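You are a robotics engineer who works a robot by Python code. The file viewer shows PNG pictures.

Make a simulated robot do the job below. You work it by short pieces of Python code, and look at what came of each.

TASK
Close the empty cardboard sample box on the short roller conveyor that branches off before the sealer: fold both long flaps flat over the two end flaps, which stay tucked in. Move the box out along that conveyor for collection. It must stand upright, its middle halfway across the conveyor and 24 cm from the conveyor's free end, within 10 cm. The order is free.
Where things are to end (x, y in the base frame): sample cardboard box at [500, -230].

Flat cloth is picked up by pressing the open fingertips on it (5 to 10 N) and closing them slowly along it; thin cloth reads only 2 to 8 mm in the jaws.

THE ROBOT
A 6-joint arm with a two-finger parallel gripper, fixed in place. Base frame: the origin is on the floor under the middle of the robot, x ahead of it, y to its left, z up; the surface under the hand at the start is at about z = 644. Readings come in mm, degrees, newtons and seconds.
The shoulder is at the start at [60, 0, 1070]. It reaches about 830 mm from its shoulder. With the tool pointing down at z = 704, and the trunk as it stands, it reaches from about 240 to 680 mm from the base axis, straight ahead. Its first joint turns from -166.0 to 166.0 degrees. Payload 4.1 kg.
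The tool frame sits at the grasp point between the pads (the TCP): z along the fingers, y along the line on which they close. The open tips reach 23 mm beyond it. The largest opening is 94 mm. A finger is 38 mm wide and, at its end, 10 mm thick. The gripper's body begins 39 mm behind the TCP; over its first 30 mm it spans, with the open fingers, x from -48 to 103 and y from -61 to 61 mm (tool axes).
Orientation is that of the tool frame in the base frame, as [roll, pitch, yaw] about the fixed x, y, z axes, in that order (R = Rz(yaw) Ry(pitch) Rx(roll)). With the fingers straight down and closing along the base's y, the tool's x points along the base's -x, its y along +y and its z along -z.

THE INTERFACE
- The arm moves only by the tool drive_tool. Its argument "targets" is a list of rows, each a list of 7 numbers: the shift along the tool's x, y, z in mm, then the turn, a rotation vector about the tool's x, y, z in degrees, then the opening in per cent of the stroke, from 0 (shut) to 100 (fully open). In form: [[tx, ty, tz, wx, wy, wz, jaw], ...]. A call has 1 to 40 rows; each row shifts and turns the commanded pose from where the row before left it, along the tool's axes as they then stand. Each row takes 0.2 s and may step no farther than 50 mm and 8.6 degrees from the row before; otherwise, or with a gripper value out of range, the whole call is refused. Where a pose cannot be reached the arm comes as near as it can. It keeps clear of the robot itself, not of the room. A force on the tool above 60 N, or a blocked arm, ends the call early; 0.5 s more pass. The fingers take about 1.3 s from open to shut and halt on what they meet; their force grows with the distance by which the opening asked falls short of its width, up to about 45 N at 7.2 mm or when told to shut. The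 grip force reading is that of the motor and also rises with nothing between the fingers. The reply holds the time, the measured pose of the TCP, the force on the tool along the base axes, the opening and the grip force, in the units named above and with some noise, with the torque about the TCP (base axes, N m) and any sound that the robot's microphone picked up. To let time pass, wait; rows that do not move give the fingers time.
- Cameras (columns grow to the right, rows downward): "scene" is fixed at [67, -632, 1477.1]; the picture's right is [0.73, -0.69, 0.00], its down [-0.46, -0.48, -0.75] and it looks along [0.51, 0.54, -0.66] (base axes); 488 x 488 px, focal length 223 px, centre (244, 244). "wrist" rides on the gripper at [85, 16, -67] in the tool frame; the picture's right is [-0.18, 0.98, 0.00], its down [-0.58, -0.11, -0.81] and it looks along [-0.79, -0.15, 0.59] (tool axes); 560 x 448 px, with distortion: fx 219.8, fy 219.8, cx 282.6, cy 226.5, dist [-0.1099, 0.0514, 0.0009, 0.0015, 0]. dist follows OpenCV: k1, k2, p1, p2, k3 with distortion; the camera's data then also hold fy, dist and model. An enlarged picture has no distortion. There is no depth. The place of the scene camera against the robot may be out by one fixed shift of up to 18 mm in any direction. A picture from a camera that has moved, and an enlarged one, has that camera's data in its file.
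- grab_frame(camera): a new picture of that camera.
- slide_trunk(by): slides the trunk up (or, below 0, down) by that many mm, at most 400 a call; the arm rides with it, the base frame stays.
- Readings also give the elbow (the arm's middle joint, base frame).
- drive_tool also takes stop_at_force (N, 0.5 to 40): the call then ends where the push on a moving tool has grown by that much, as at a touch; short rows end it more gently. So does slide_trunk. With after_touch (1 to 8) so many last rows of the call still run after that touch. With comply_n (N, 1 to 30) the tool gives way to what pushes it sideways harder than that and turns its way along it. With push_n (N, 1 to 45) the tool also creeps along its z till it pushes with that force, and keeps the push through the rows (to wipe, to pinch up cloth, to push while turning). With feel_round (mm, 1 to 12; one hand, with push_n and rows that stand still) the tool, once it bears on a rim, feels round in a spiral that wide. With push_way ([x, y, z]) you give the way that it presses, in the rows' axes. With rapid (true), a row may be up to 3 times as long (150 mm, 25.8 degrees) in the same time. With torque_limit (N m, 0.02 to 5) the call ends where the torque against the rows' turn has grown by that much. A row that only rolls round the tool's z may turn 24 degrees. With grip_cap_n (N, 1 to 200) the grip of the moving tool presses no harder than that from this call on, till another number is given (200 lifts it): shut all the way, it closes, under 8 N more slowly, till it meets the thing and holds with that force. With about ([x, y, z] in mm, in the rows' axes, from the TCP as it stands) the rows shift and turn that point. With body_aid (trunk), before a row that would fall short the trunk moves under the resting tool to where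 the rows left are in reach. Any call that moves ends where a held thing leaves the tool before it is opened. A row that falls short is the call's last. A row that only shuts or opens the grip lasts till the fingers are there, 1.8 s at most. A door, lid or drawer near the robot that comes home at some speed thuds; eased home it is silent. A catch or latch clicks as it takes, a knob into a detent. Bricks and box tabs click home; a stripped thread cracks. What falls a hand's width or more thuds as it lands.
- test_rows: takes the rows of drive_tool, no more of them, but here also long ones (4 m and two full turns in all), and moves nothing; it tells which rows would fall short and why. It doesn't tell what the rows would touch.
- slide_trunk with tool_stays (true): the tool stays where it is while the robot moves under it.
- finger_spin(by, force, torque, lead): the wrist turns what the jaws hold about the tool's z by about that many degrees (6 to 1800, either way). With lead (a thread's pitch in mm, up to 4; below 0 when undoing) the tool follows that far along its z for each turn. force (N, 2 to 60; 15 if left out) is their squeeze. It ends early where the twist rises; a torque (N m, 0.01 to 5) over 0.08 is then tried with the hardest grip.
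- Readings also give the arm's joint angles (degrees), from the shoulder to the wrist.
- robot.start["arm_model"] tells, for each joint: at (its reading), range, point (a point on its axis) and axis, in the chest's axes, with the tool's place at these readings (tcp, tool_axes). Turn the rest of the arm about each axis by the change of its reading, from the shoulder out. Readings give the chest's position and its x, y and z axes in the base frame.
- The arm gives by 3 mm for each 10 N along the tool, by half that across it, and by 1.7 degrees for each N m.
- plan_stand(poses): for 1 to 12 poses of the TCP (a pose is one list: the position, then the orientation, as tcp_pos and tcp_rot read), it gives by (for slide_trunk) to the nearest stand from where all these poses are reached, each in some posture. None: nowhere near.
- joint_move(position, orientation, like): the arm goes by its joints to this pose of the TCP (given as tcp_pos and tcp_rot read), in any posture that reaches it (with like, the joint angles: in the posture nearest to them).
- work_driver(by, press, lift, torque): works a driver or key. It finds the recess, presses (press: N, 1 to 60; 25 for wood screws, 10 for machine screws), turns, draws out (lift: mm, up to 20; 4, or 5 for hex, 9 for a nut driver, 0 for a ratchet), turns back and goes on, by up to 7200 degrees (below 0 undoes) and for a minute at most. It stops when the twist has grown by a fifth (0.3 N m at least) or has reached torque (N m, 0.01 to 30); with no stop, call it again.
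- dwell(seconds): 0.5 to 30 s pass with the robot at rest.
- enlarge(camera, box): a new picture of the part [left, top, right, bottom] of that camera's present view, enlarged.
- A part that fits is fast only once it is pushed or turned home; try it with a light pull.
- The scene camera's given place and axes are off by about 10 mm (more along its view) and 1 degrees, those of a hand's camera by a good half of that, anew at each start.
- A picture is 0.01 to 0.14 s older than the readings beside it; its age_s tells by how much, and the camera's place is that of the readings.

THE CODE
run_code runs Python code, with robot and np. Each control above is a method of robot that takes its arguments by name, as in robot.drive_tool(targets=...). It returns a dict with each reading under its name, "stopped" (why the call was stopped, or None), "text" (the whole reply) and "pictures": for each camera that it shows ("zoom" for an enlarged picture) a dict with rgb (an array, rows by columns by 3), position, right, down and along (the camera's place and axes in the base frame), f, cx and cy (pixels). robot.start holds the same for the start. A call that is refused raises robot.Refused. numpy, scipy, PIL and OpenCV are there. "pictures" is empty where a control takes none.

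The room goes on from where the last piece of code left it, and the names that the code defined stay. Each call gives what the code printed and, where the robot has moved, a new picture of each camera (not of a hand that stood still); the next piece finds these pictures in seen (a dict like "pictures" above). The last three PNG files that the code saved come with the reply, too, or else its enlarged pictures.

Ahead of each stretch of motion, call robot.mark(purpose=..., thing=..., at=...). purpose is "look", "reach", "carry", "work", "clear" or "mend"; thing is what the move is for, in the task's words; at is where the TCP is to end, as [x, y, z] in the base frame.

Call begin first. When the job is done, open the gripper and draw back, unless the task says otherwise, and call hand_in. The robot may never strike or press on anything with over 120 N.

Request:
begin()

```text
The code runs in /workdir/runs/start0.
t: 0.0
tcp_pos: [494.1, 16.9, 1093.6]
tcp_rot: [180.0, 0.0, 180.0]
ft_force: [0.0, -0.4, 0.2]
wrist_torque: [0.0, -0.01, -0.01]
grip_width: 93.9
grasp_force: 0.0
joint angles: [-2.1, 13.8, 0.0, 98.8, 0.0, 67.5, 2.1]
elbow: [168.5, 4.5, 1366.2]
trunk travel left (down, up): [-500.0, 90.0]
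chest position: [0.4, 0.3, 1070.2]
chest axes: [[1.0, 0.0, 0.0], [0.0, 1.0, -0.0001], [0.0, 0.0001, 1.0]]
at 0 s; pictures: scene, wrist
```

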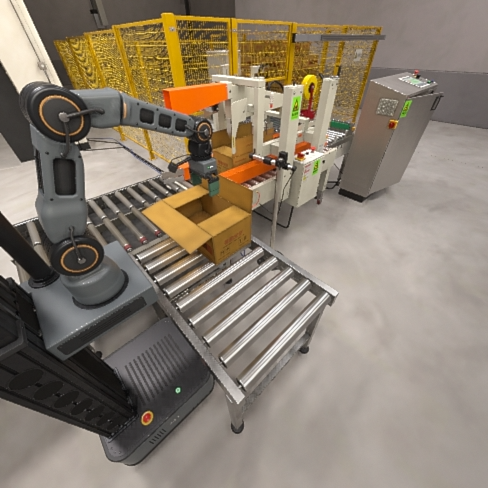

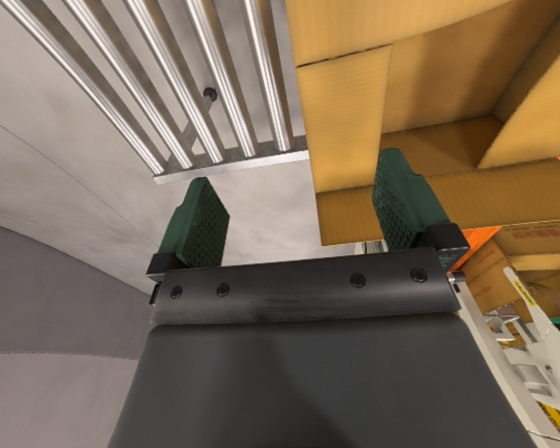

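```python
import numpy as np
from PIL import Image
print(robot.start.keys())
for k,v in robot.start.items():
    if k not in('pictures','text'): print(k,v)
for n,p in robot.start['pictures'].items():
    print(n,{k:v for k,v in p.items() if k!='rgb'})
z1=robot.enlarge(camera='scene',box=[130,155,270,295])
print({k:v for k,v in z1['pictures']['zoom'].items() if k!='rgb'}, z1['pictures']['zoom']['rgb'].shape)
z2=robot.enlarge(camera='scene',box=[110,190,360,440])
```

```text
dict_keys(['stopped', 'text', 't', 'tcp_pos', 'tcp_rot', 'ft_force', 'wrist_torque', 'grip_width', 'grasp_force', 'joint angles', 'elbow', 'trunk travel left (down, up)', 'chest position', 'chest axes', 'pictures', 'arm_model'])
stopped None
t 0.0
tcp_pos [494.1, 16.9, 1093.6]
tcp_rot [180.0, 0.0, 180.0]
ft_force [0.0, -0.4, 0.2]
wrist_torque [0.0, -0.01, -0.01]
grip_width 93.9
grasp_force 0.0
joint angles [-2.1, 13.8, 0.0, 98.8, 0.0, 67.5, 2.1]
elbow [168.5, 4.5, 1366.2]
trunk travel left (down, up) [-500.0, 90.0]
chest position [0.4, 0.3, 1070.2]
chest axes [[1.0, 0.0, 0.0], [0.0, 1.0, -0.0001], [0.0, 0.0001, 1.0]]
arm_model {'at': [-2.09, 13.75, 0.0, 98.75, -0.01, 67.49, 2.08], 'range': [[-164.0, 164.0], [-84.0, 118.0], [0.0, 0.0], [2.0, 147.0], [-164.0, 164.0], [-115.0, 115.0], [-172.0, 172.0]], 'point': [[60.0, -0.1, -160.8], [60.0, -0.1, 0.1], [82.3, 0.7, 91.0], [169.3, 3.9, 294.7], [282.7, 8.0, 286.9], [494.2, 15.8, 199.2], [494.2, 15.8, 129.2]], 'axis': [[0.0, 0.0001, -1.0], [-0.0365, 0.9993, 0.0001], [0.0, 0.0, 0.0], [-0.0365, 0.9993, 0.0001], [0.9232, 0.0337, -0.3827], [-0.0365, 0.9993, 0.0], [0.0001, 0.0, -1.0]], 'slides': [False, False, False, False, False, False, False], 'tcp': [494.2, 15.8, 22.2], 'tool_axes': [[-1.0, -0.0003, -0.0001], [-0.0003, 1.0, 0.0], [0.0001, 0.0, -1.0]]}
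scene {'position': array([  67. , -632. , 1477.1]), 'right': array([ 0.7269, -0.6867,  0.    ]), 'down': array([-0.4551, -0.4817, -0.7489]), 'along': array([ 0.5143,  0.5444, -0.6627]), 'f': 222.9, 'cx': 244.0, 'cy': 244.0, 'age_s': 0.097}
wrist {'position': array([ 409.4,   32.2, 1158.9]), 'right': array([1.819e-01, 9.834e-01, 5.000e-04]), 'down': array([ 0.5829, -0.1082,  0.8053]), 'along': array([ 0.7919, -0.1462, -0.5928]), 'f': 219.8, 'cx': 282.6, 'cy': 226.5, 'fy': 219.8, 'dist': array([-0.1099,  0.0514,  0.0009,  0.0015,  0.    ]), 'model': 'radial', 'age_s': 0.042}
{'position': array([  67. , -632. , 1477.1]), 'right': array([ 0.7269, -0.6867,  0.    ]), 'down': array([-0.4551, -0.4817, -0.7489]), 'along': array([ 0.5143,  0.5444, -0.6627]), 'f': 776.9, 'cx': 397.4, 'cy': 310.2, 'age_s': 0.097} (488, 488, 3)
at 0 s; pictures: 002_zoom.png, 003_zoom.png
```

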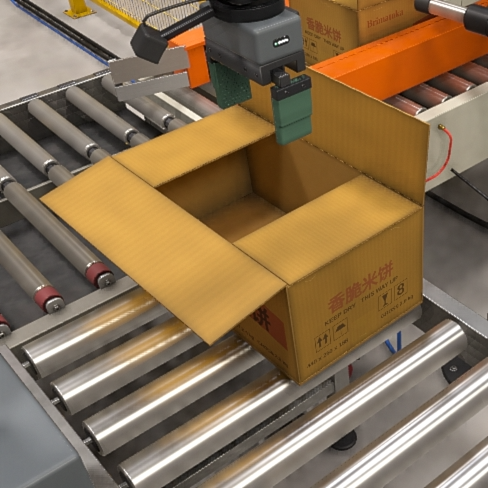

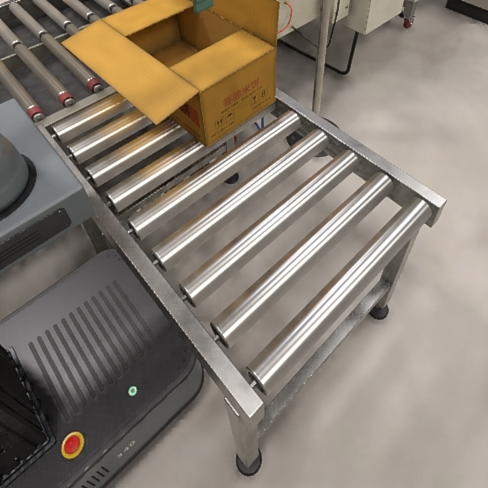

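```python
import cv2, os
print(os.getcwd())
S0=robot.start['pictures']['scene']; W0=robot.start['pictures']['wrist']
def save(p,name,scale=1,box=None):
    im=Image.fromarray(p['rgb'] if isinstance(p,dict) else p)
    if box: im=im.crop(box)
    if scale!=1: im=im.resize((int(im.width*scale),int(im.height*scale)),Image.BICUBIC)
    im.save(name)
Z1=z1['pictures']['zoom']; Z2=z2['pictures']['zoom']
save(Z1,'z1.png',2)
save(W0,'w0.png',2)
zw=robot.enlarge(camera='wrist',box=[260,0,560,300])
ZW=zw['pictures']['zoom']
print({k:v for k,v in ZW.items() if k!='rgb'},ZW['rgb'].shape)
save(ZW,'zw.png',2)
```

```text
/workdir/runs/start0
{'position': array([ 409.4,   32.2, 1158.9]), 'right': array([1.819e-01, 9.834e-01, 5.000e-04]), 'down': array([ 0.5829, -0.1082,  0.8053]), 'along': array([ 0.7919, -0.1462, -0.5928]), 'f': 308.3, 'cx': 97.4, 'cy': 338.2, 'age_s': 0.042} (445, 560, 3)
at 0 s; pictures: z1.png, w0.png, zw.png
```

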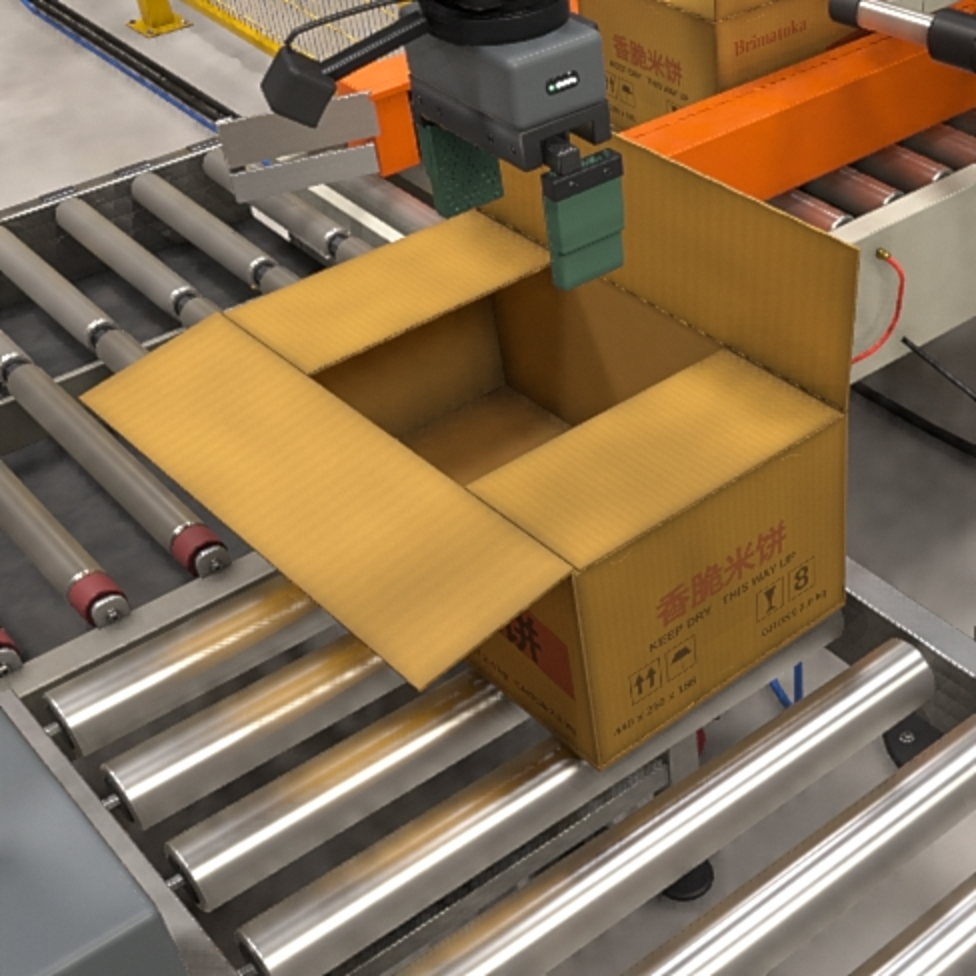

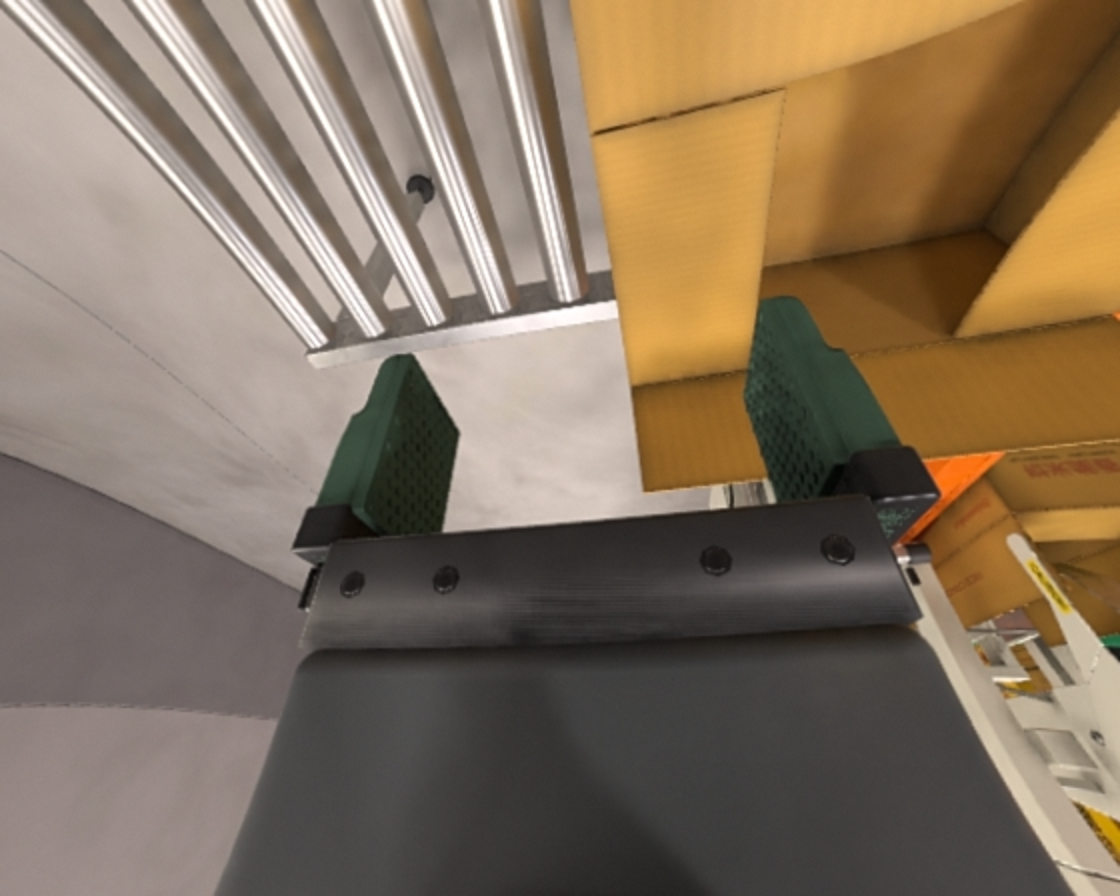

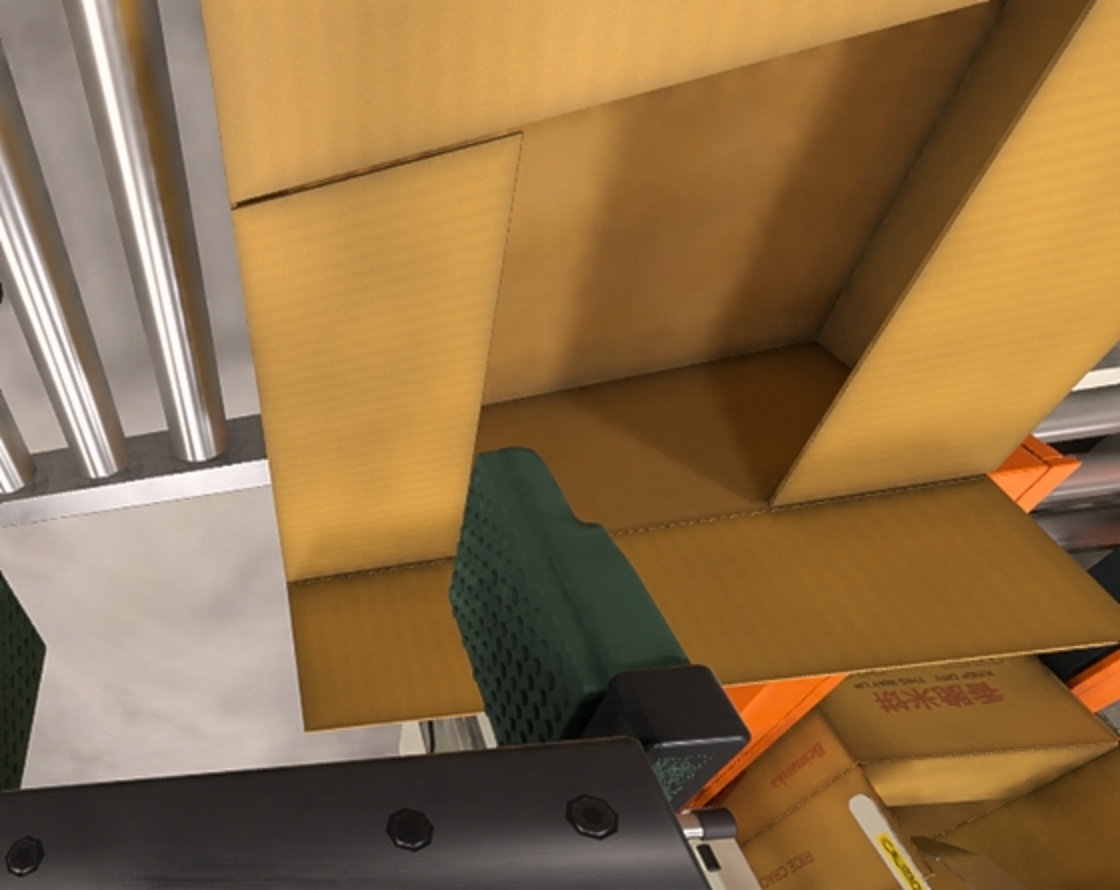

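```python
def ray(p,u,v):
    if 'dist' in p:
        K=np.array([[p['f'],0,p['cx']],[0,p.get('fy',p['f']),p['cy']],[0,0,1]])
        x,y=cv2.undistortPointsIter(np.array([[[u,v]]],float),K,np.array(p['dist']),None,None,(cv2.TERM_CRITERIA_COUNT|cv2.TERM_CRITERIA_EPS,100,1e-9))[0,0]
    else:
        x,y=(u-p['cx'])/p['f'],(v-p['cy'])/p['f']
    d=x*p['right']+y*p['down']+p['along']
    return np.array(p['position'],float),d/np.linalg.norm(d)
def proj(p,P):
    d=np.array(P,float)-p['position']
    c=np.array([d@p['right'],d@p['down'],d@p['along']])
    x,y=c[0]/c[2],c[1]/c[2]
    if 'dist' in p:
        k1,k2,p1,p2,k3=p['dist']; r2=x*x+y*y; f=1+k1*r2+k2*r2*r2+k3*r2**3
        x,y=x*f+2*p1*x*y+p2*(r2+2*x*x), y*f+p1*(r2+2*y*y)+2*p2*x*y
    return np.array([p['cx']+p['f']*x,p['cy']+p.get('fy',p['f'])*y])
def tri(*rs):
    A=np.zeros((3,3));b=np.zeros(3)
    for o,d in rs:
        M=np.eye(3)-np.outer(d,d);A+=M;b+=M@o
    P=np.linalg.solve(A,b)
    return P,[round(float(np.linalg.norm(np.cross(P-o,d))),1) for o,d in rs]
def atz(r,z):
    o,d=r; return o+d*(z-o[2])/d[2]
np.set_printoptions(precision=1,suppress=True)
pts={'near top -y':((577,570),(234,207)),
'far top -y':((843,412),(288,582)),
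'far flap tip -y':((858,249),(305,730)),
'endflap-y near tip':((467,488),(522,133)),
'far top +y':((477,208),(988,476)),
'inner bottom far +y':((507,384),(817,342)),
}
for k,(a,b) in pts.items():
    print(k,tri(ray(Z1,a[0]/2,a[1]/2),ray(ZW,b[0]/2,b[1]/2)))
print('conv far free corner', tri(ray(Z2,446,199),ray(W0,313/2,367/2)))
for k,a in {'bot near -y':(600,770),'bot far -y':(845,606)}.items():
    print(k,atz(ray(Z1,a[0]/2,a[1]/2),644))
z3=robot.enlarge(camera='scene',box=[200,220,260,280]); save(z3['pictures']['zoom'],'z3.png',2)
```

```text
near top -y (array([503.9,  33. , 830. ]), [3.6, 3.6])
far top -y (array([748.9,  40.9, 830.9]), [3.6, 3.6])
far flap tip -y (array([760.2,  41. , 956.1]), [5.9, 5.9])
endflap-y near tip (array([499.5, 150.8, 834.4]), [3.5, 3.5])
far top +y (array([690.6, 415.4, 877.2]), [3.8, 3.8])
inner bottom far +y (array([722.6, 459.1, 673.2]), [1.8, 1.8])
conv far free corner (array([ 815.8, -476.4,  620.1]), [3.7, 3.7])
bot near -y [497.1  30.3 644. ]
bot far -y [755.6  37.1 644. ]
at 0 s; pictures: z3.png
```

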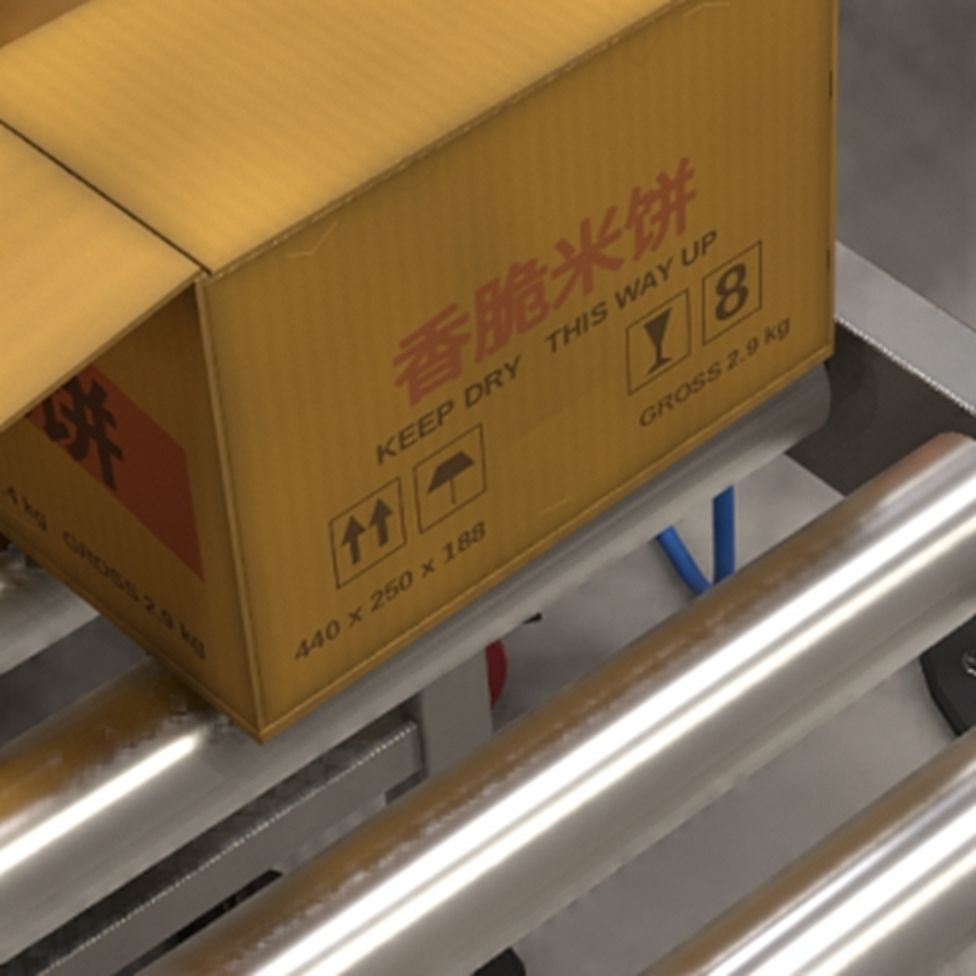

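```python
from scipy.optimize import least_squares
from scipy.spatial.transform import Rotation as Rot
L,Wd,H=440,250,188
def boxpts(q):
    cx,cy,yaw,an,af,e1,e2,z0=q[:8]
    FL=125
    P={}
    for sx,nx in((-1,'n'),(1,'f')):
        for sy,ny in((-1,'-'),(1,'+')):
            P['b'+nx+ny]=[sx*Wd/2,sy*L/2,0]
            P['t'+nx+ny]=[sx*Wd/2,sy*L/2,H]
            a=np.radians(an if sx<0 else af) # 0 closed, 90 upright
            P['F'+nx+ny]=[sx*(Wd/2-FL*np.cos(a)),sy*L/2,H+FL*np.sin(a)]
            e=np.radians(e1 if sy<0 else e2)
            P['E'+nx+ny]=[sx*(Wd/2-3),sy*(L/2-FL*np.cos(e)),H-2+FL*np.sin(e)]
    R=Rot.from_euler('z',yaw,degrees=True).as_matrix()
    return {k:R@np.array(v,float)+[cx,cy,z0] for k,v in P.items()}
def adj(p,d):
    p=dict(p); R=Rot.from_rotvec(np.radians(d[3:6])).as_matrix()
    p['position']=p['position']+d[:3]
    for k in('right','down','along'): p[k]=R@p[k]
    return p
obsS={'Fn-':(420,690),'Fn+':(80,398),'tn+':(222,313),'tn-':(577,570),'En+':(310,373),'En-':(467,488),'Ef-':(725,348),'tf-':(843,412),'Ff-':(858,249),'tf+':(477,208),'bn-':(600,770),'bf-':(845,606)}
obsW={'tn-':(234,207),'tf-':(288,582),'Ff-':(305,730),'En-':(522,133),'tf+':(988,476),'Ef+':(772,503),'bf+':(817,342)}
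def res(x):
    P=boxpts(x[:8]); s=adj(Z1,x[8:14]); w=adj(ZW,x[14:20])
    r=[]
    for k,u in obsS.items(): r+=list((proj(s,P[k])-np.array(u)/2)/1.5)
    for k,u in obsW.items(): r+=list((proj(w,P[k])-np.array(u)/2)/1.5)
    r+=list(x[8:11]/12)+list(x[11:14]/1)+list(x[14:17]/4)+list(x[17:20]/0.6)+[(x[7]-644)/3]
    return np.array(r)
x0=np.r_[625,255,0,160,95,0,0,644,np.zeros(12)]
sol=least_squares(res,x0,loss='soft_l1'); print(sol.x); print(res(sol.x))
for k,v in boxpts(sol.x).items(): print(k,v)
```

```text
[624.7 249.1   2.4 189.3  93.8  -0.3   1.6 641.9  29.5   6.4  -6.2  -0.5
   0.4   0.6  -1.3  -0.6   9.5  -0.8  -0.1  -0.6]
[ 0.4 -0.5 -0.1  0.3 -0.5  0.5 -0.1 -0.1  0.1  0.1 -1.  -0.4 -0.2  0.5
  1.  -0.4  0.2  0.8  0.5 -0.2  0.4 -0.3 -1.4 -0.2 -1.  -0.1  1.1  1.3
  0.9 -0.   0.5 -0.7  0.1  0.6 -2.5  2.7 -0.4 -2.3  2.5  0.5 -0.5 -0.5
  0.4  0.6 -0.3 -0.2  2.4 -1.4 -0.1 -1.  -0.7]
bn- [509.1  24.  641.9]
tn- [509.1  24.  829.9]
Fn- [385.9  18.8 809.6]
En- [506.9 149.  827.3]
bn+ [490.6 463.6 641.9]
tn+ [490.6 463.6 829.9]
Fn+ [367.4 458.4 809.6]
En+ [498.9 338.9 831.4]
bf- [758.9  34.5 641.9]
tf- [758.9  34.5 829.9]
Ff- [767.1  34.9 954.6]
Ef- [750.6 159.3 827.3]
bf+ [740.4 474.1 641.9]
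tf+ [740.4 474.1 829.9]
Ff+ [748.6 474.5 954.6]
Ef+ [742.6 349.2 831.4]
at 0 s; pictures: none, as the robot has not moved
```

```python
for dx in(-19,19):
    P=[494.1+dx,16.9-57,1070.6]
    print(P,2*proj(Z1,P),2*proj(adj(Z1,sol.x[8:14]),P))
for nm,cam in(('raw',Z2),('adj',adj(Z2,sol.x[8:14]))):
    print(nm)
    for k,u in {'near free outer':(250,417),'near free inner':(264,403),'far free outer':(446,199),'far free inner':(439,207),'near start':(36,125)}.items():
        print(k,atz(ray(cam,*u),636))
for k,u in {'plat front -y':(156,287),'plat front +y':(117,241),'plat back -y':(55,350)}.items():
    print(k,atz(ray(S0,*u),803))
def Rtool(theta,camside=+1):
    # fingers point from the flap's tip to its hinge for near-flap angle theta (90 = straight down)
    t=np.radians(theta)
    z=np.array([-np.cos(t),0,-np.sin(t)]); x=np.array([0,camside,0.]); y=np.cross(z,x)
    return np.c_[x,y,z]
def rpy(R): return Rot.from_matrix(R).as_euler('xyz',degrees=True)
for cs in(1,-1):
  for th,P in((180,[400,240,815]),(150,[400,240,850]),(135,[420,240,850]),(90,[500,240,935]),(90,[375,-230,935]),(45,[450,-230,900])):
    r=robot.plan_stand(poses=[list(map(float,P))+list(map(float,rpy(Rtool(th,cs))))])
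    print(cs,th,P,r['text'][:200])
z4=robot.enlarge(camera='scene',box=[170,125,250,205]); Z4=z4['pictures']['zoom']; save(Z4,'z4.png',2)
z5=robot.enlarge(camera='scene',box=[20,180,200,360]); Z5=z5['pictures']['zoom']; save(Z5,'z5.png',2)
```

```text
[475.1, -40.1, 1070.6] [581.9 297.8] [554.4 293. ]
[513.1, -40.1, 1070.6] [639.3 272.7] [614.6 267.1]
raw
near free outer [ 185.5 -479.3  636. ]
near free inner [ 215.1 -480.9  636. ]
far free outer [ 806.7 -479.2  636. ]
far free inner [ 774.4 -479.5  636. ]
near start [208.1 429.4 636. ]
adj
near free outer [ 206.5 -480.2  636. ]
near free inner [ 235.8 -481.6  636. ]
far free outer [ 817.8 -474.9  636. ]
far free inner [ 786.1 -475.5  636. ]
near start [218.9 410.2 636. ]
plat front -y [183.5 -28.5 803. ]
plat front +y [176.8 341.1 803. ]
plat back -y [-143.7  -38.1  803. ]
1 180 [400, 240, 815] by: 0.0
1 150 [400, 240, 850] by: 0.0
1 135 [420, 240, 850] by: 0.0
1 90 [500, 240, 935] by: 0.0
1 90 [375, -230, 935] by: 0.0
1 45 [450, -230, 900] by: 0.0
-1 180 [400, 240, 815] by: 0.0
-1 150 [400, 240, 850] by: 0.0
-1 135 [420, 240, 850] by: 0.0
-1 90 [500, 240, 935] by: 0.0
-1 90 [375, -230, 935] by: 0.0
-1 45 [450, -230, 900] by: 0.0
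at 0 s; pictures: scene, wrist, z4.png, z5.png
```

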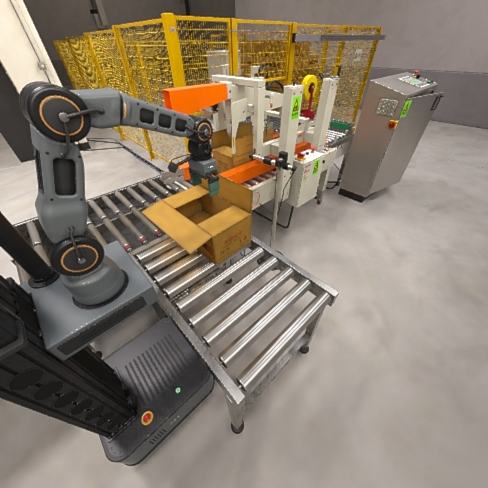

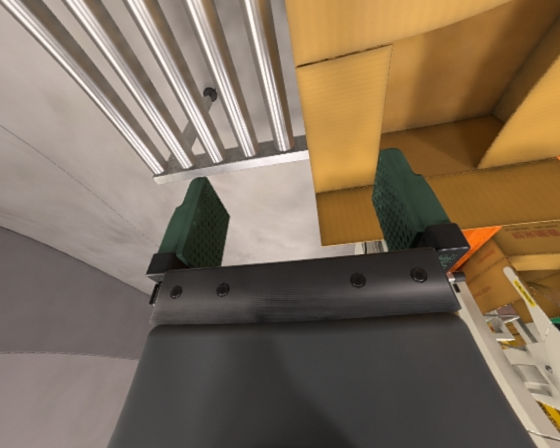

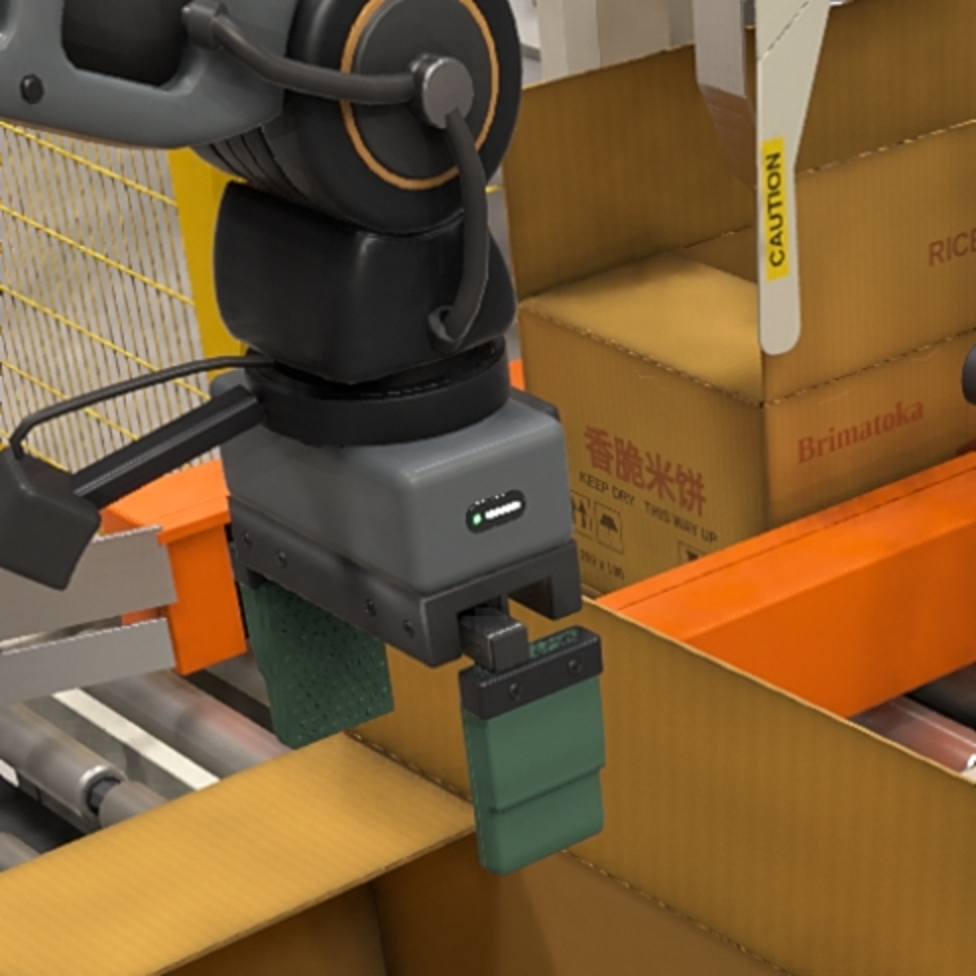

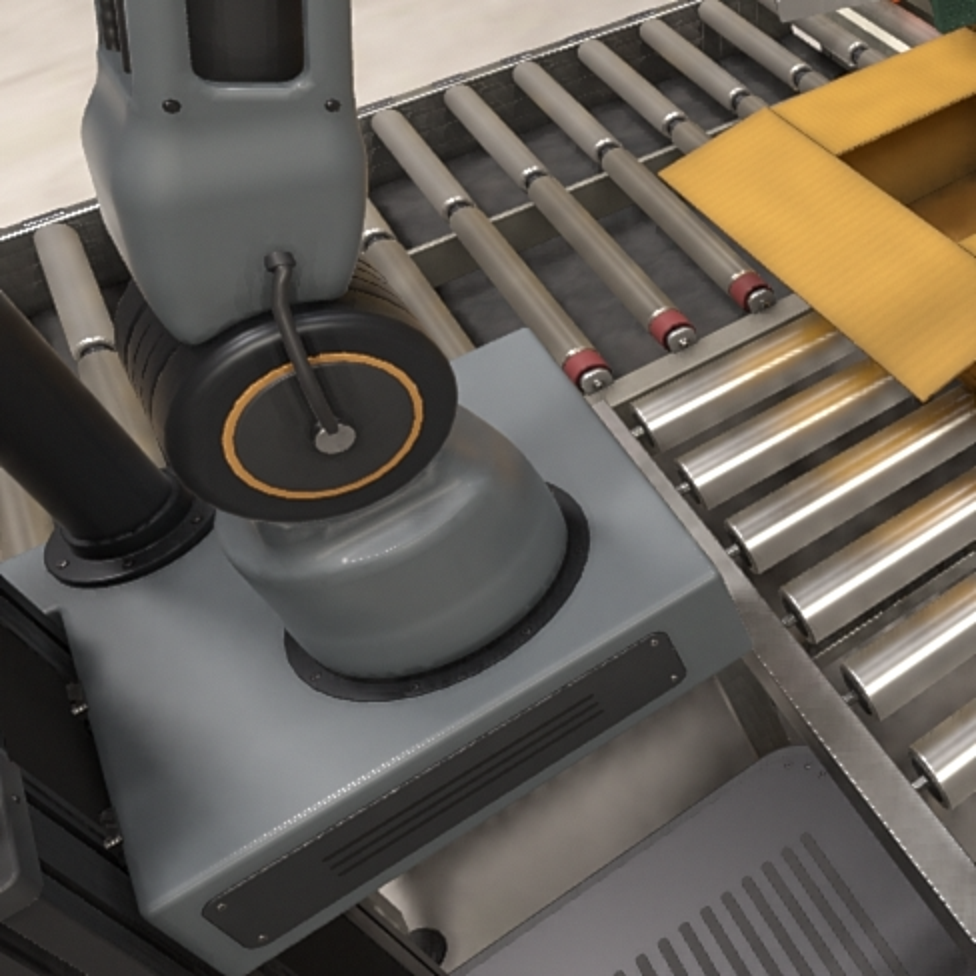

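```python
fing=[([494.1-18,16.9-56,1071.6],(494,874)),([494.1+18,16.9-56,1071.6],(603,830)),([494.1-18,16.9+47,1071.6],(290,748)),([494.1+18,16.9+47,1071.6],(393,709))]
def res2(x):
    global L,Wd,H
    L,Wd,H=x[20:23]
    r=list(res(x[:20]))
    s4=adj(Z4,x[8:14]); s2=adj(Z2,x[8:14]); w=adj(W0,x[14:20])
    for P,u in fing: r+=list((proj(s4,P)-np.array(u)/2)/2)
    hw,ye,zc=x[23:26]
    r+=list((proj(s2,[500-hw,ye,zc])-[250,417])/2)+list((proj(s2,[500+hw,ye,zc])-[446,199])/2)+list((proj(w,[500+hw,ye,zc])-[313/2,367/2])/2)
    r+=[(L-440)/4,(Wd-250)/4,(H-188)/4]
    return np.array(r)
sol2=least_squares(res2,np.r_[sol.x,440,250,188,310,-475,636],loss='soft_l1'); print(sol2.x); print(res2(sol2.x))
B0=boxpts(sol2.x)
for k,v in B0.items(): print(k,v)
DS=sol2.x[8:14].copy(); DW=sol2.x[14:20].copy()
for k,u in {'plat front -y':(722,575),'plat front +y':(527,328),'plat back -y':(140,905)}.items():
    print(k,atz(ray(adj(Z5,DS),u[0]/2,u[1]/2),909))
```

```text
[ 623.8  258.2    1.7  189.4   94.6   -0.4    0.7  643.1   29.3   12.4
  -12.    -0.     0.8    0.3   -2.     1.5    7.9   -0.2    0.1   -0.5
  447.   246.7  185.5  299.5 -469.   640.2]
[ 0.2 -0.2  0.2 -0.1 -0.4  0.1  0.  -0.1 -0.2  0.1 -0.5 -0.1 -0.1  1.1
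  1.   0.   0.2  0.6 -0.4 -0.2  1.3 -0.7 -0.7 -0.2 -0.3 -0.6 -0.1  0.7
  0.2 -0.   1.   0.2  0.3  0.1 -1.4  1.2 -0.3 -1.5  2.4  1.  -1.  -0.
  0.8  0.3 -0.5  0.4  2.  -0.3  0.1 -0.8 -0.3  0.7 -0.3 -1.6 -0.3  0.8
  0.2 -0.5  0.3 -0.2 -0.1 -0.   0.5 -0.   0.5  1.7 -0.8 -0.6]
bn- [507.   31.3 643.1]
tn- [507.   31.3 828.6]
Fn- [383.7  27.7 808.2]
En- [506.3 156.3 825.8]
bn+ [494.  478.  643.1]
tn+ [494.  478.  828.6]
Fn+ [370.7 474.5 808.2]
En+ [500.6 353.2 828.2]
bf- [753.6  38.4 643.1]
tf- [753.6  38.4 828.6]
Ff- [763.6  38.7 953.2]
Ef- [746.9 163.3 825.8]
bf+ [740.6 485.2 643.1]
tf+ [740.6 485.2 828.6]
Ff+ [750.6 485.5 953.2]
Ef+ [741.2 360.2 828.2]
plat front -y [ 177.6 -112.9  909. ]
plat front +y [176.8 184.6 909. ]
plat back -y [-103.3 -103.9  909. ]
at 0 s; pictures: none, as the robot has not moved
```

```python
from scipy.spatial.transform import Slerp
def Rz(a): return Rot.from_euler('z',a,degrees=True).as_matrix()
cmd={'p':np.array([494.2,16.4,1093.0]),'R':Rot.from_euler('xyz',[180,0,180],degrees=True).as_matrix(),'j':100.}
def to_rows(path,st=None):
    st=st or cmd; p,R=st['p'].copy(),st['R'].copy(); rows=[]
    for P,Q,j in path:
        t=R.T@(np.array(P,float)-p); w=Rot.from_matrix(R.T@Q).as_rotvec(degrees=True)
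        rows.append([float(a) for a in np.r_[t,w,j]]); p,R=np.array(P,float),Q
    return rows
def stats(rows):
    a=np.array(rows); return len(a),np.linalg.norm(a[:,:3],axis=1).max().round(1),np.linalg.norm(a[:,3:6],axis=1).max().round(1)
def show(r):
    print(r['text'])
def go(path,**kw):
    rows=to_rows(path); print('rows',stats(rows))
    r=robot.drive_tool(targets=rows,**kw); show(r)
    if r['stopped']:
        cmd['p']=np.array(r['tcp_pos'],float); cmd['R']=Rot.from_euler('xyz',r['tcp_rot'],degrees=True).as_matrix()
    else:
        cmd['p']=np.array(path[-1][0],float); cmd['R']=path[-1][1]
    cmd['j']=path[-1][2]
    print('cmd',cmd['p'],rpy(cmd['R']))
    return r
def ease(n,k=0.6):
    s=np.arange(1,n+1)/n
    return (1-k)*s+k*(0.5-0.5*np.cos(np.pi*s))
def bez(cp,s):
    cp=[np.array(c,float) for c in cp]
    while len(cp)>1: cp=[(1-s)*a+s*b for a,b in zip(cp[:-1],cp[1:])]
    return cp[0]
def slerp(A,B,s): return Slerp([0,1],Rot.from_matrix([A,B]))(np.clip(s,0,1)).as_matrix()
yaw0=1.7; hinge=np.array([500.5,255,829.])
def uvec(th,yaw): return Rz(yaw)@np.array([np.cos(np.radians(th)),0,np.sin(np.radians(th))])
def nvec(th,yaw): return Rz(yaw)@np.array([-np.sin(np.radians(th)),0,np.cos(np.radians(th))])
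Rg=Rz(yaw0)@Rtool(140,1)
edge=hinge+125*uvec(189.4,yaw0)
G=edge+18*Rg[:,2]-(47-13)*nvec(140,yaw0)
PRE=G-65*Rg[:,2]
print(edge,G,PRE)
path1=[(bez([cmd['p'],[440,130,1060],PRE-70*Rg[:,2],PRE],s),slerp(cmd['R'],Rg,s),100) for s in ease(17)]
rows=to_rows(path1+[(G,Rg,100)]); print(stats(rows[:-1]))
print(robot.test_rows(targets=rows)['text'])
```

```text
[377.2 251.3 808.6] [412.9 252.4 823.1] [363.1 250.9 864.8]
(17, np.float64(35.5), np.float64(7.8))
would fall short: row 10, 11, 12, 13, 14, 15, 16, 17, 18 (row 10: joint 6 at its end (1 is at the shoulder); short by 7.0 mm and 2.0 degrees; another posture of the arm reaches the last pose; with body_aid the robot looks for a place from which the rows are in reach)
at 0 s; pictures: scene, wrist
```

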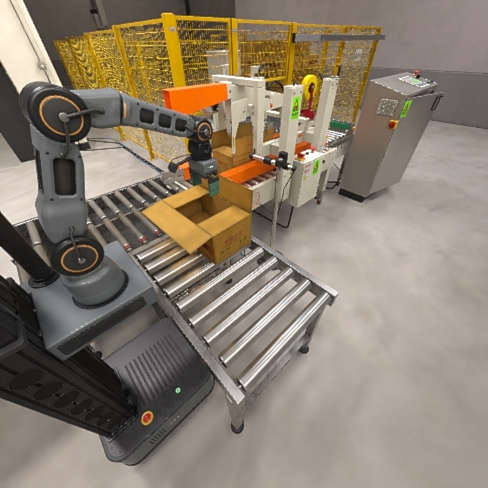

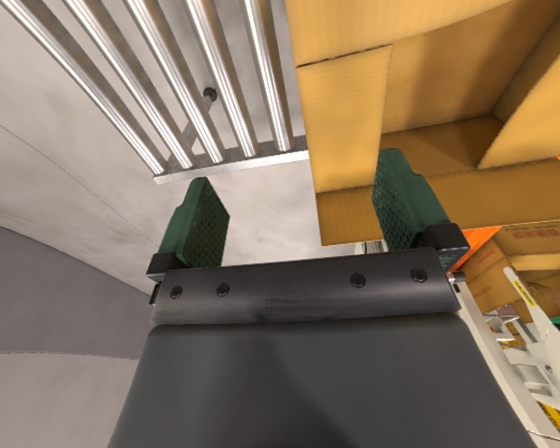

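```python
AM=robot.start['arm_model']; act=[0,1,3,4,5,6]
def fk(q,chest=np.array([0.4,0.3,1070.2])):
    R=np.eye(3);t=np.zeros(3);pts=[]
    for k,i in enumerate(act):
        a=np.array(AM['axis'][i]);a/=np.linalg.norm(a);p=np.array(AM['point'][i])
        pts.append(R@p+t+chest)
        Ri=Rot.from_rotvec(a*np.radians(q[k]-AM['at'][i])).as_matrix()
        t=R@(p-Ri@p)+t;R=R@Ri
    return R@np.array(AM['tcp'])+t+chest,R@np.array(AM['tool_axes']).T,pts
def ik(P,Q,q0,chest=np.array([0.4,0.3,1070.2])):
    def f(q):
        p,R,_=fk(q,chest); return np.r_[p-P,200*Rot.from_matrix(R.T@Q).as_rotvec()]
    s=least_squares(f,q0); return s.x,np.linalg.norm(s.fun)
q0=np.array([AM['at'][i] for i in act])
def trace(path,q=q0,every=1,chest=np.array([0.4,0.3,1070.2])):
    for i,(P,Q,j) in enumerate(path):
        q,e=ik(np.array(P,float),Q,q,chest)
        if i%every==0 or i==len(path)-1: print(i,np.array(P),q,round(e,1))
    return q
print([AM['range'][i] for i in act])
for cs in(1,-1):
    Rg=Rz(yaw0)@Rtool(140,cs)
    path1=[(bez([cmd['p'],[440,130,1060],PRE-70*Rg[:,2],PRE],s),slerp(cmd['R'],Rg,s),100) for s in ease(17)]
    print(cs); q=trace(path1+[(G,Rg,100)],every=2)
    q=trace([(hinge+105*uvec(th,yaw0),Rz(yaw0)@Rtool(th,cs),0) for th in(140,130,120,105,90)],q)
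    q=trace([([500-125*s,255-485*s,934],Rtool(90,cs),0) for s in(.25,.5,.75,1)],q)
```

```text
[[-164.0, 164.0], [-84.0, 118.0], [2.0, 147.0], [-164.0, 164.0], [-115.0, 115.0], [-172.0, 172.0]]
1
0 [ 489.4   26.2 1089.9] [ -3.   12.4 101.    1.1  65.4   4.9] 0.0
2 [ 472.8   55.8 1077.2] [ -6.1   8.7 108.2   4.3  57.9  13.5] 0.0
4 [ 446.3   96.4 1052.8] [-11.6   4.2 118.8   7.5  45.3  26.4] 0.0
6 [ 413.1  142.4 1016.1] [-20.4   1.5 130.7   7.4  27.4  46.2] 0.0
8 [380.7 185.9 972.2] [-32.1   4.2 140.  -30.9   8.4 107. ] 0.0
10 [358.3 219.7 929.7] [ -44.    13.   143.4 -120.3   18.6  219.8] 0.0
12 [350.4 240.2 896.4] [ -51.9   23.3  141.8 -123.6   32.9  243.2] 0.0
14 [354.7 249.  875.3] [ -55.3   30.8  138.5 -120.8   41.1  254.2] 0.0
16 [363.1 250.9 864.8] [ -55.9   35.   135.9 -118.7   45.1  259.5] 0.0
17 [412.9 252.4 823.1] [ -48.9   45.   126.9 -127.1   44.8  261.6] 0.0
0 [420.1 252.6 896.5] [ -47.9   31.3  130.1 -118.3   38.9  248.6] 0.0
1 [433.  253.  909.4] [ -43.9   27.6  125.9 -100.9   26.1  226.9] 0.0
2 [448.  253.4 919.9] [-40.   26.7 119.5 -63.2  20.3 186. ] 0.0
3 [473.3 254.2 930.4] [-34.5  30.2 106.5 -15.6  31.5 135.3] 0.0
4 [500.5 255.  934. ] [-30.1  38.4  90.1  -0.   51.5 118.4] 0.0
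0 [468.8 133.8 934. ] [-18.1  26.8 110.1  -0.   43.  108.1] 0.0
1 [437.5  12.5 934. ] [ -1.9  19.7 121.8  -0.   38.5  91.9] 0.0
2 [ 406.2 -108.8  934. ] [ 17.5  17.7 124.9  -0.   37.4  72.5] 0.0
3 [ 375 -230  934] [ 36.2  21.4 119.1  -0.   39.5  53.8] 0.0
-1
0 [ 489.4   26.2 1089.9] [ -3.9  12.5 100.9  -1.3  65.5   2. ] 0.0
2 [ 472.8   55.8 1077.2] [ -9.7   9.2 107.5  -5.6  59.1   2.6] 0.0
4 [ 446.3   96.4 1052.8] [-18.6   6.1 116.6 -13.5  50.1   6.4] 0.0
6 [ 413.1  142.4 1016.1] [-30.    5.6 125.9 -27.8  40.4  17.1] 0.0
8 [380.7 185.9 972.2] [-42.    9.8 132.6 -50.5  34.   36.8] 0.0
10 [358.3 219.7 929.7] [-51.4  17.7 135.7 -76.1  33.8  58.4] 0.0
12 [350.4 240.2 896.4] [-56.2  25.8 136.3 -96.2  37.6  72. ] 0.0
14 [354.7 249.  875.3] [ -57.    31.7  136.1 -110.    42.    77.8] 0.0
16 [363.1 250.9 864.8] [ -55.9   35.   135.9 -118.7   45.1   79.5] 0.0
17 [412.9 252.4 823.1] [ -48.9   45.   126.9 -127.1   44.8   81.6] 0.0
0 [420.1 252.6 896.5] [ -47.9   31.3  130.1 -118.3   38.9   68.6] 0.0
1 [433.  253.  909.4] [ -43.9   27.6  125.9 -100.9   26.1   46.9] 0.0
2 [448.  253.4 919.9] [-40.   26.7 119.4 -63.2  20.3   6. ] 0.0
3 [473.3 254.2 930.4] [-34.5  30.2 106.5 -15.6  31.5 -44.7] 0.0
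4 [500.5 255.  934. ] [-30.1  38.4  90.1  -0.   51.5 -61.6] 0.0
0 [468.8 133.8 934. ] [-18.1  26.8 110.1  -0.   43.  -71.9] 0.0
1 [437.5  12.5 934. ] [ -1.9  19.7 121.8  -0.   38.5 -88.1] 0.0
2 [ 406.2 -108.8  934. ] [  17.5   17.7  124.9   -0.    37.4 -107.5] 0.0
3 [ 375 -230  934] [  36.2   21.4  119.1   -0.    39.5 -126.2] 0.0
at 0 s; pictures: none, as the robot has not moved
```

```python
CS=-1; TH0=135
Rg=Rz(yaw0)@Rtool(TH0,CS)
G=edge+15*Rg[:,2]-(47-13)*nvec(TH0,yaw0)
PRE=G-65*Rg[:,2]
path1=[(bez([cmd['p'],[440,130,1060],PRE-70*Rg[:,2],PRE],s),slerp(cmd['R'],Rg,s),100) for s in ease(17)]
t=robot.test_rows(targets=to_rows(path1+[(G,Rg,100)]))['text']; print(t)
if 'fall short' not in t or 'no row' in t.lower():
    robot.mark(purpose='reach',thing='near long flap of the sample box',at=[float(a) for a in G])
    r=go(path1)
```

```text
every row is in reach
rows (17, np.float64(34.8), np.float64(7.9))
t: 3.8
tcp_pos: [365.7, 250.2, 865.4]
tcp_rot: [-134.6, 0.1, -88.0]
ft_force: [0.6, 0.5, 0.4]
wrist_torque: [-0.02, -0.03, -0.03]
grip_width: 93.9
grasp_force: 0.1
joint angles: [-53.8, 32.7, 0.0, 135.2, -116.7, 38.8, 74.8]
elbow: [176.1, 158.7, 1313.5]
joints allow a turn about the tool's z of: [90.0, -240.0]
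trunk travel left (down, up): [-500.0, 90.0]
chest position: [0.5, 0.4, 1070.2]
chest axes: [[1.0, 0.0, -0.0001], [0.0, 1.0, -0.0002], [0.0001, 0.0002, 1.0]]
cmd [365.9 251.  868. ] [-135.     0.   -88.3]
at 4 s; pictures: scene, wrist
```

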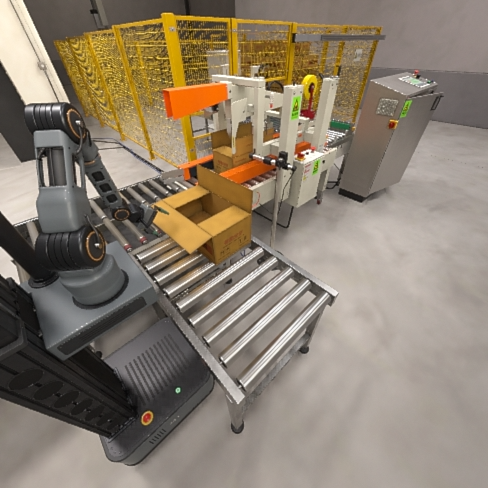

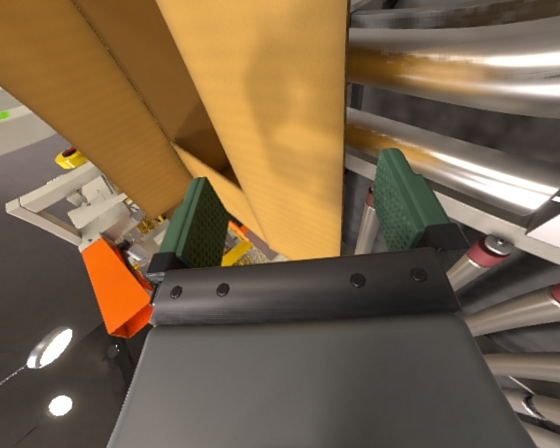

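```python
def adjw(p,d=None):
    # wrist correction expressed in the start camera's axes, carried along
    d=DW if d is None else d
    A0=np.c_[W0['right'],W0['down'],W0['along']]; A=np.c_[p['right'],p['down'],p['along']]
    M=A@A0.T
    return adj(p,np.r_[M@d[:3],M@d[3:6]])
EDG=[('tn-','tn+'),('tf-','tf+'),('tn-','tf-'),('tn+','tf+'),('Fn-','Fn+'),('Ff-','Ff+'),('Fn-','tn-'),('Fn+','tn+'),('Ff-','tf-'),('Ff+','tf+'),('En-','Ef-'),('En+','Ef+'),('bn-','bf-'),('bn-','tn-'),('bf-','tf-'),('bn-','bn+')]
def overlay(cam,B,name,sc=2,extra=[]):
    im=cv2.resize(np.ascontiguousarray(cam['rgb']),None,fx=sc,fy=sc,interpolation=cv2.INTER_CUBIC)
    for a,b in EDG:
        for s in np.linspace(0,1,40):
            P=B[a]*(1-s)+B[b]*s
            d=P-cam['position']
            if d@cam['along']<0.45*np.linalg.norm(d): continue
            u=(proj(cam,P)+0.5)*sc-0.5
            cv2.circle(im,(int(round(u[0])),int(round(u[1]))),1,(0,0,255),-1)
    for P in extra:
        u=(proj(cam,P)+0.5)*sc-0.5; cv2.circle(im,(int(round(u[0])),int(round(u[1]))),3,(255,0,0),-1)
    Image.fromarray(im).save(name)
def tips(r):
    R=Rot.from_euler('xyz',r['tcp_rot'],degrees=True).as_matrix(); p=np.array(r['tcp_pos']); w=r['grip_width']/2
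    return [p+R@np.array([a,b,23]) for a in(-19,19) for b in(-w,w)]
W1=seen['wrist']
overlay(adjw(W1),B0,'o1.png',extra=tips(r))
Z6=robot.enlarge(camera='scene',box=[120,155,260,295])['pictures']['zoom']
overlay(adj(Z6,DS),B0,'o2.png',extra=tips(r))
```

```text
at 4 s; pictures: o1.png, o2.png
```

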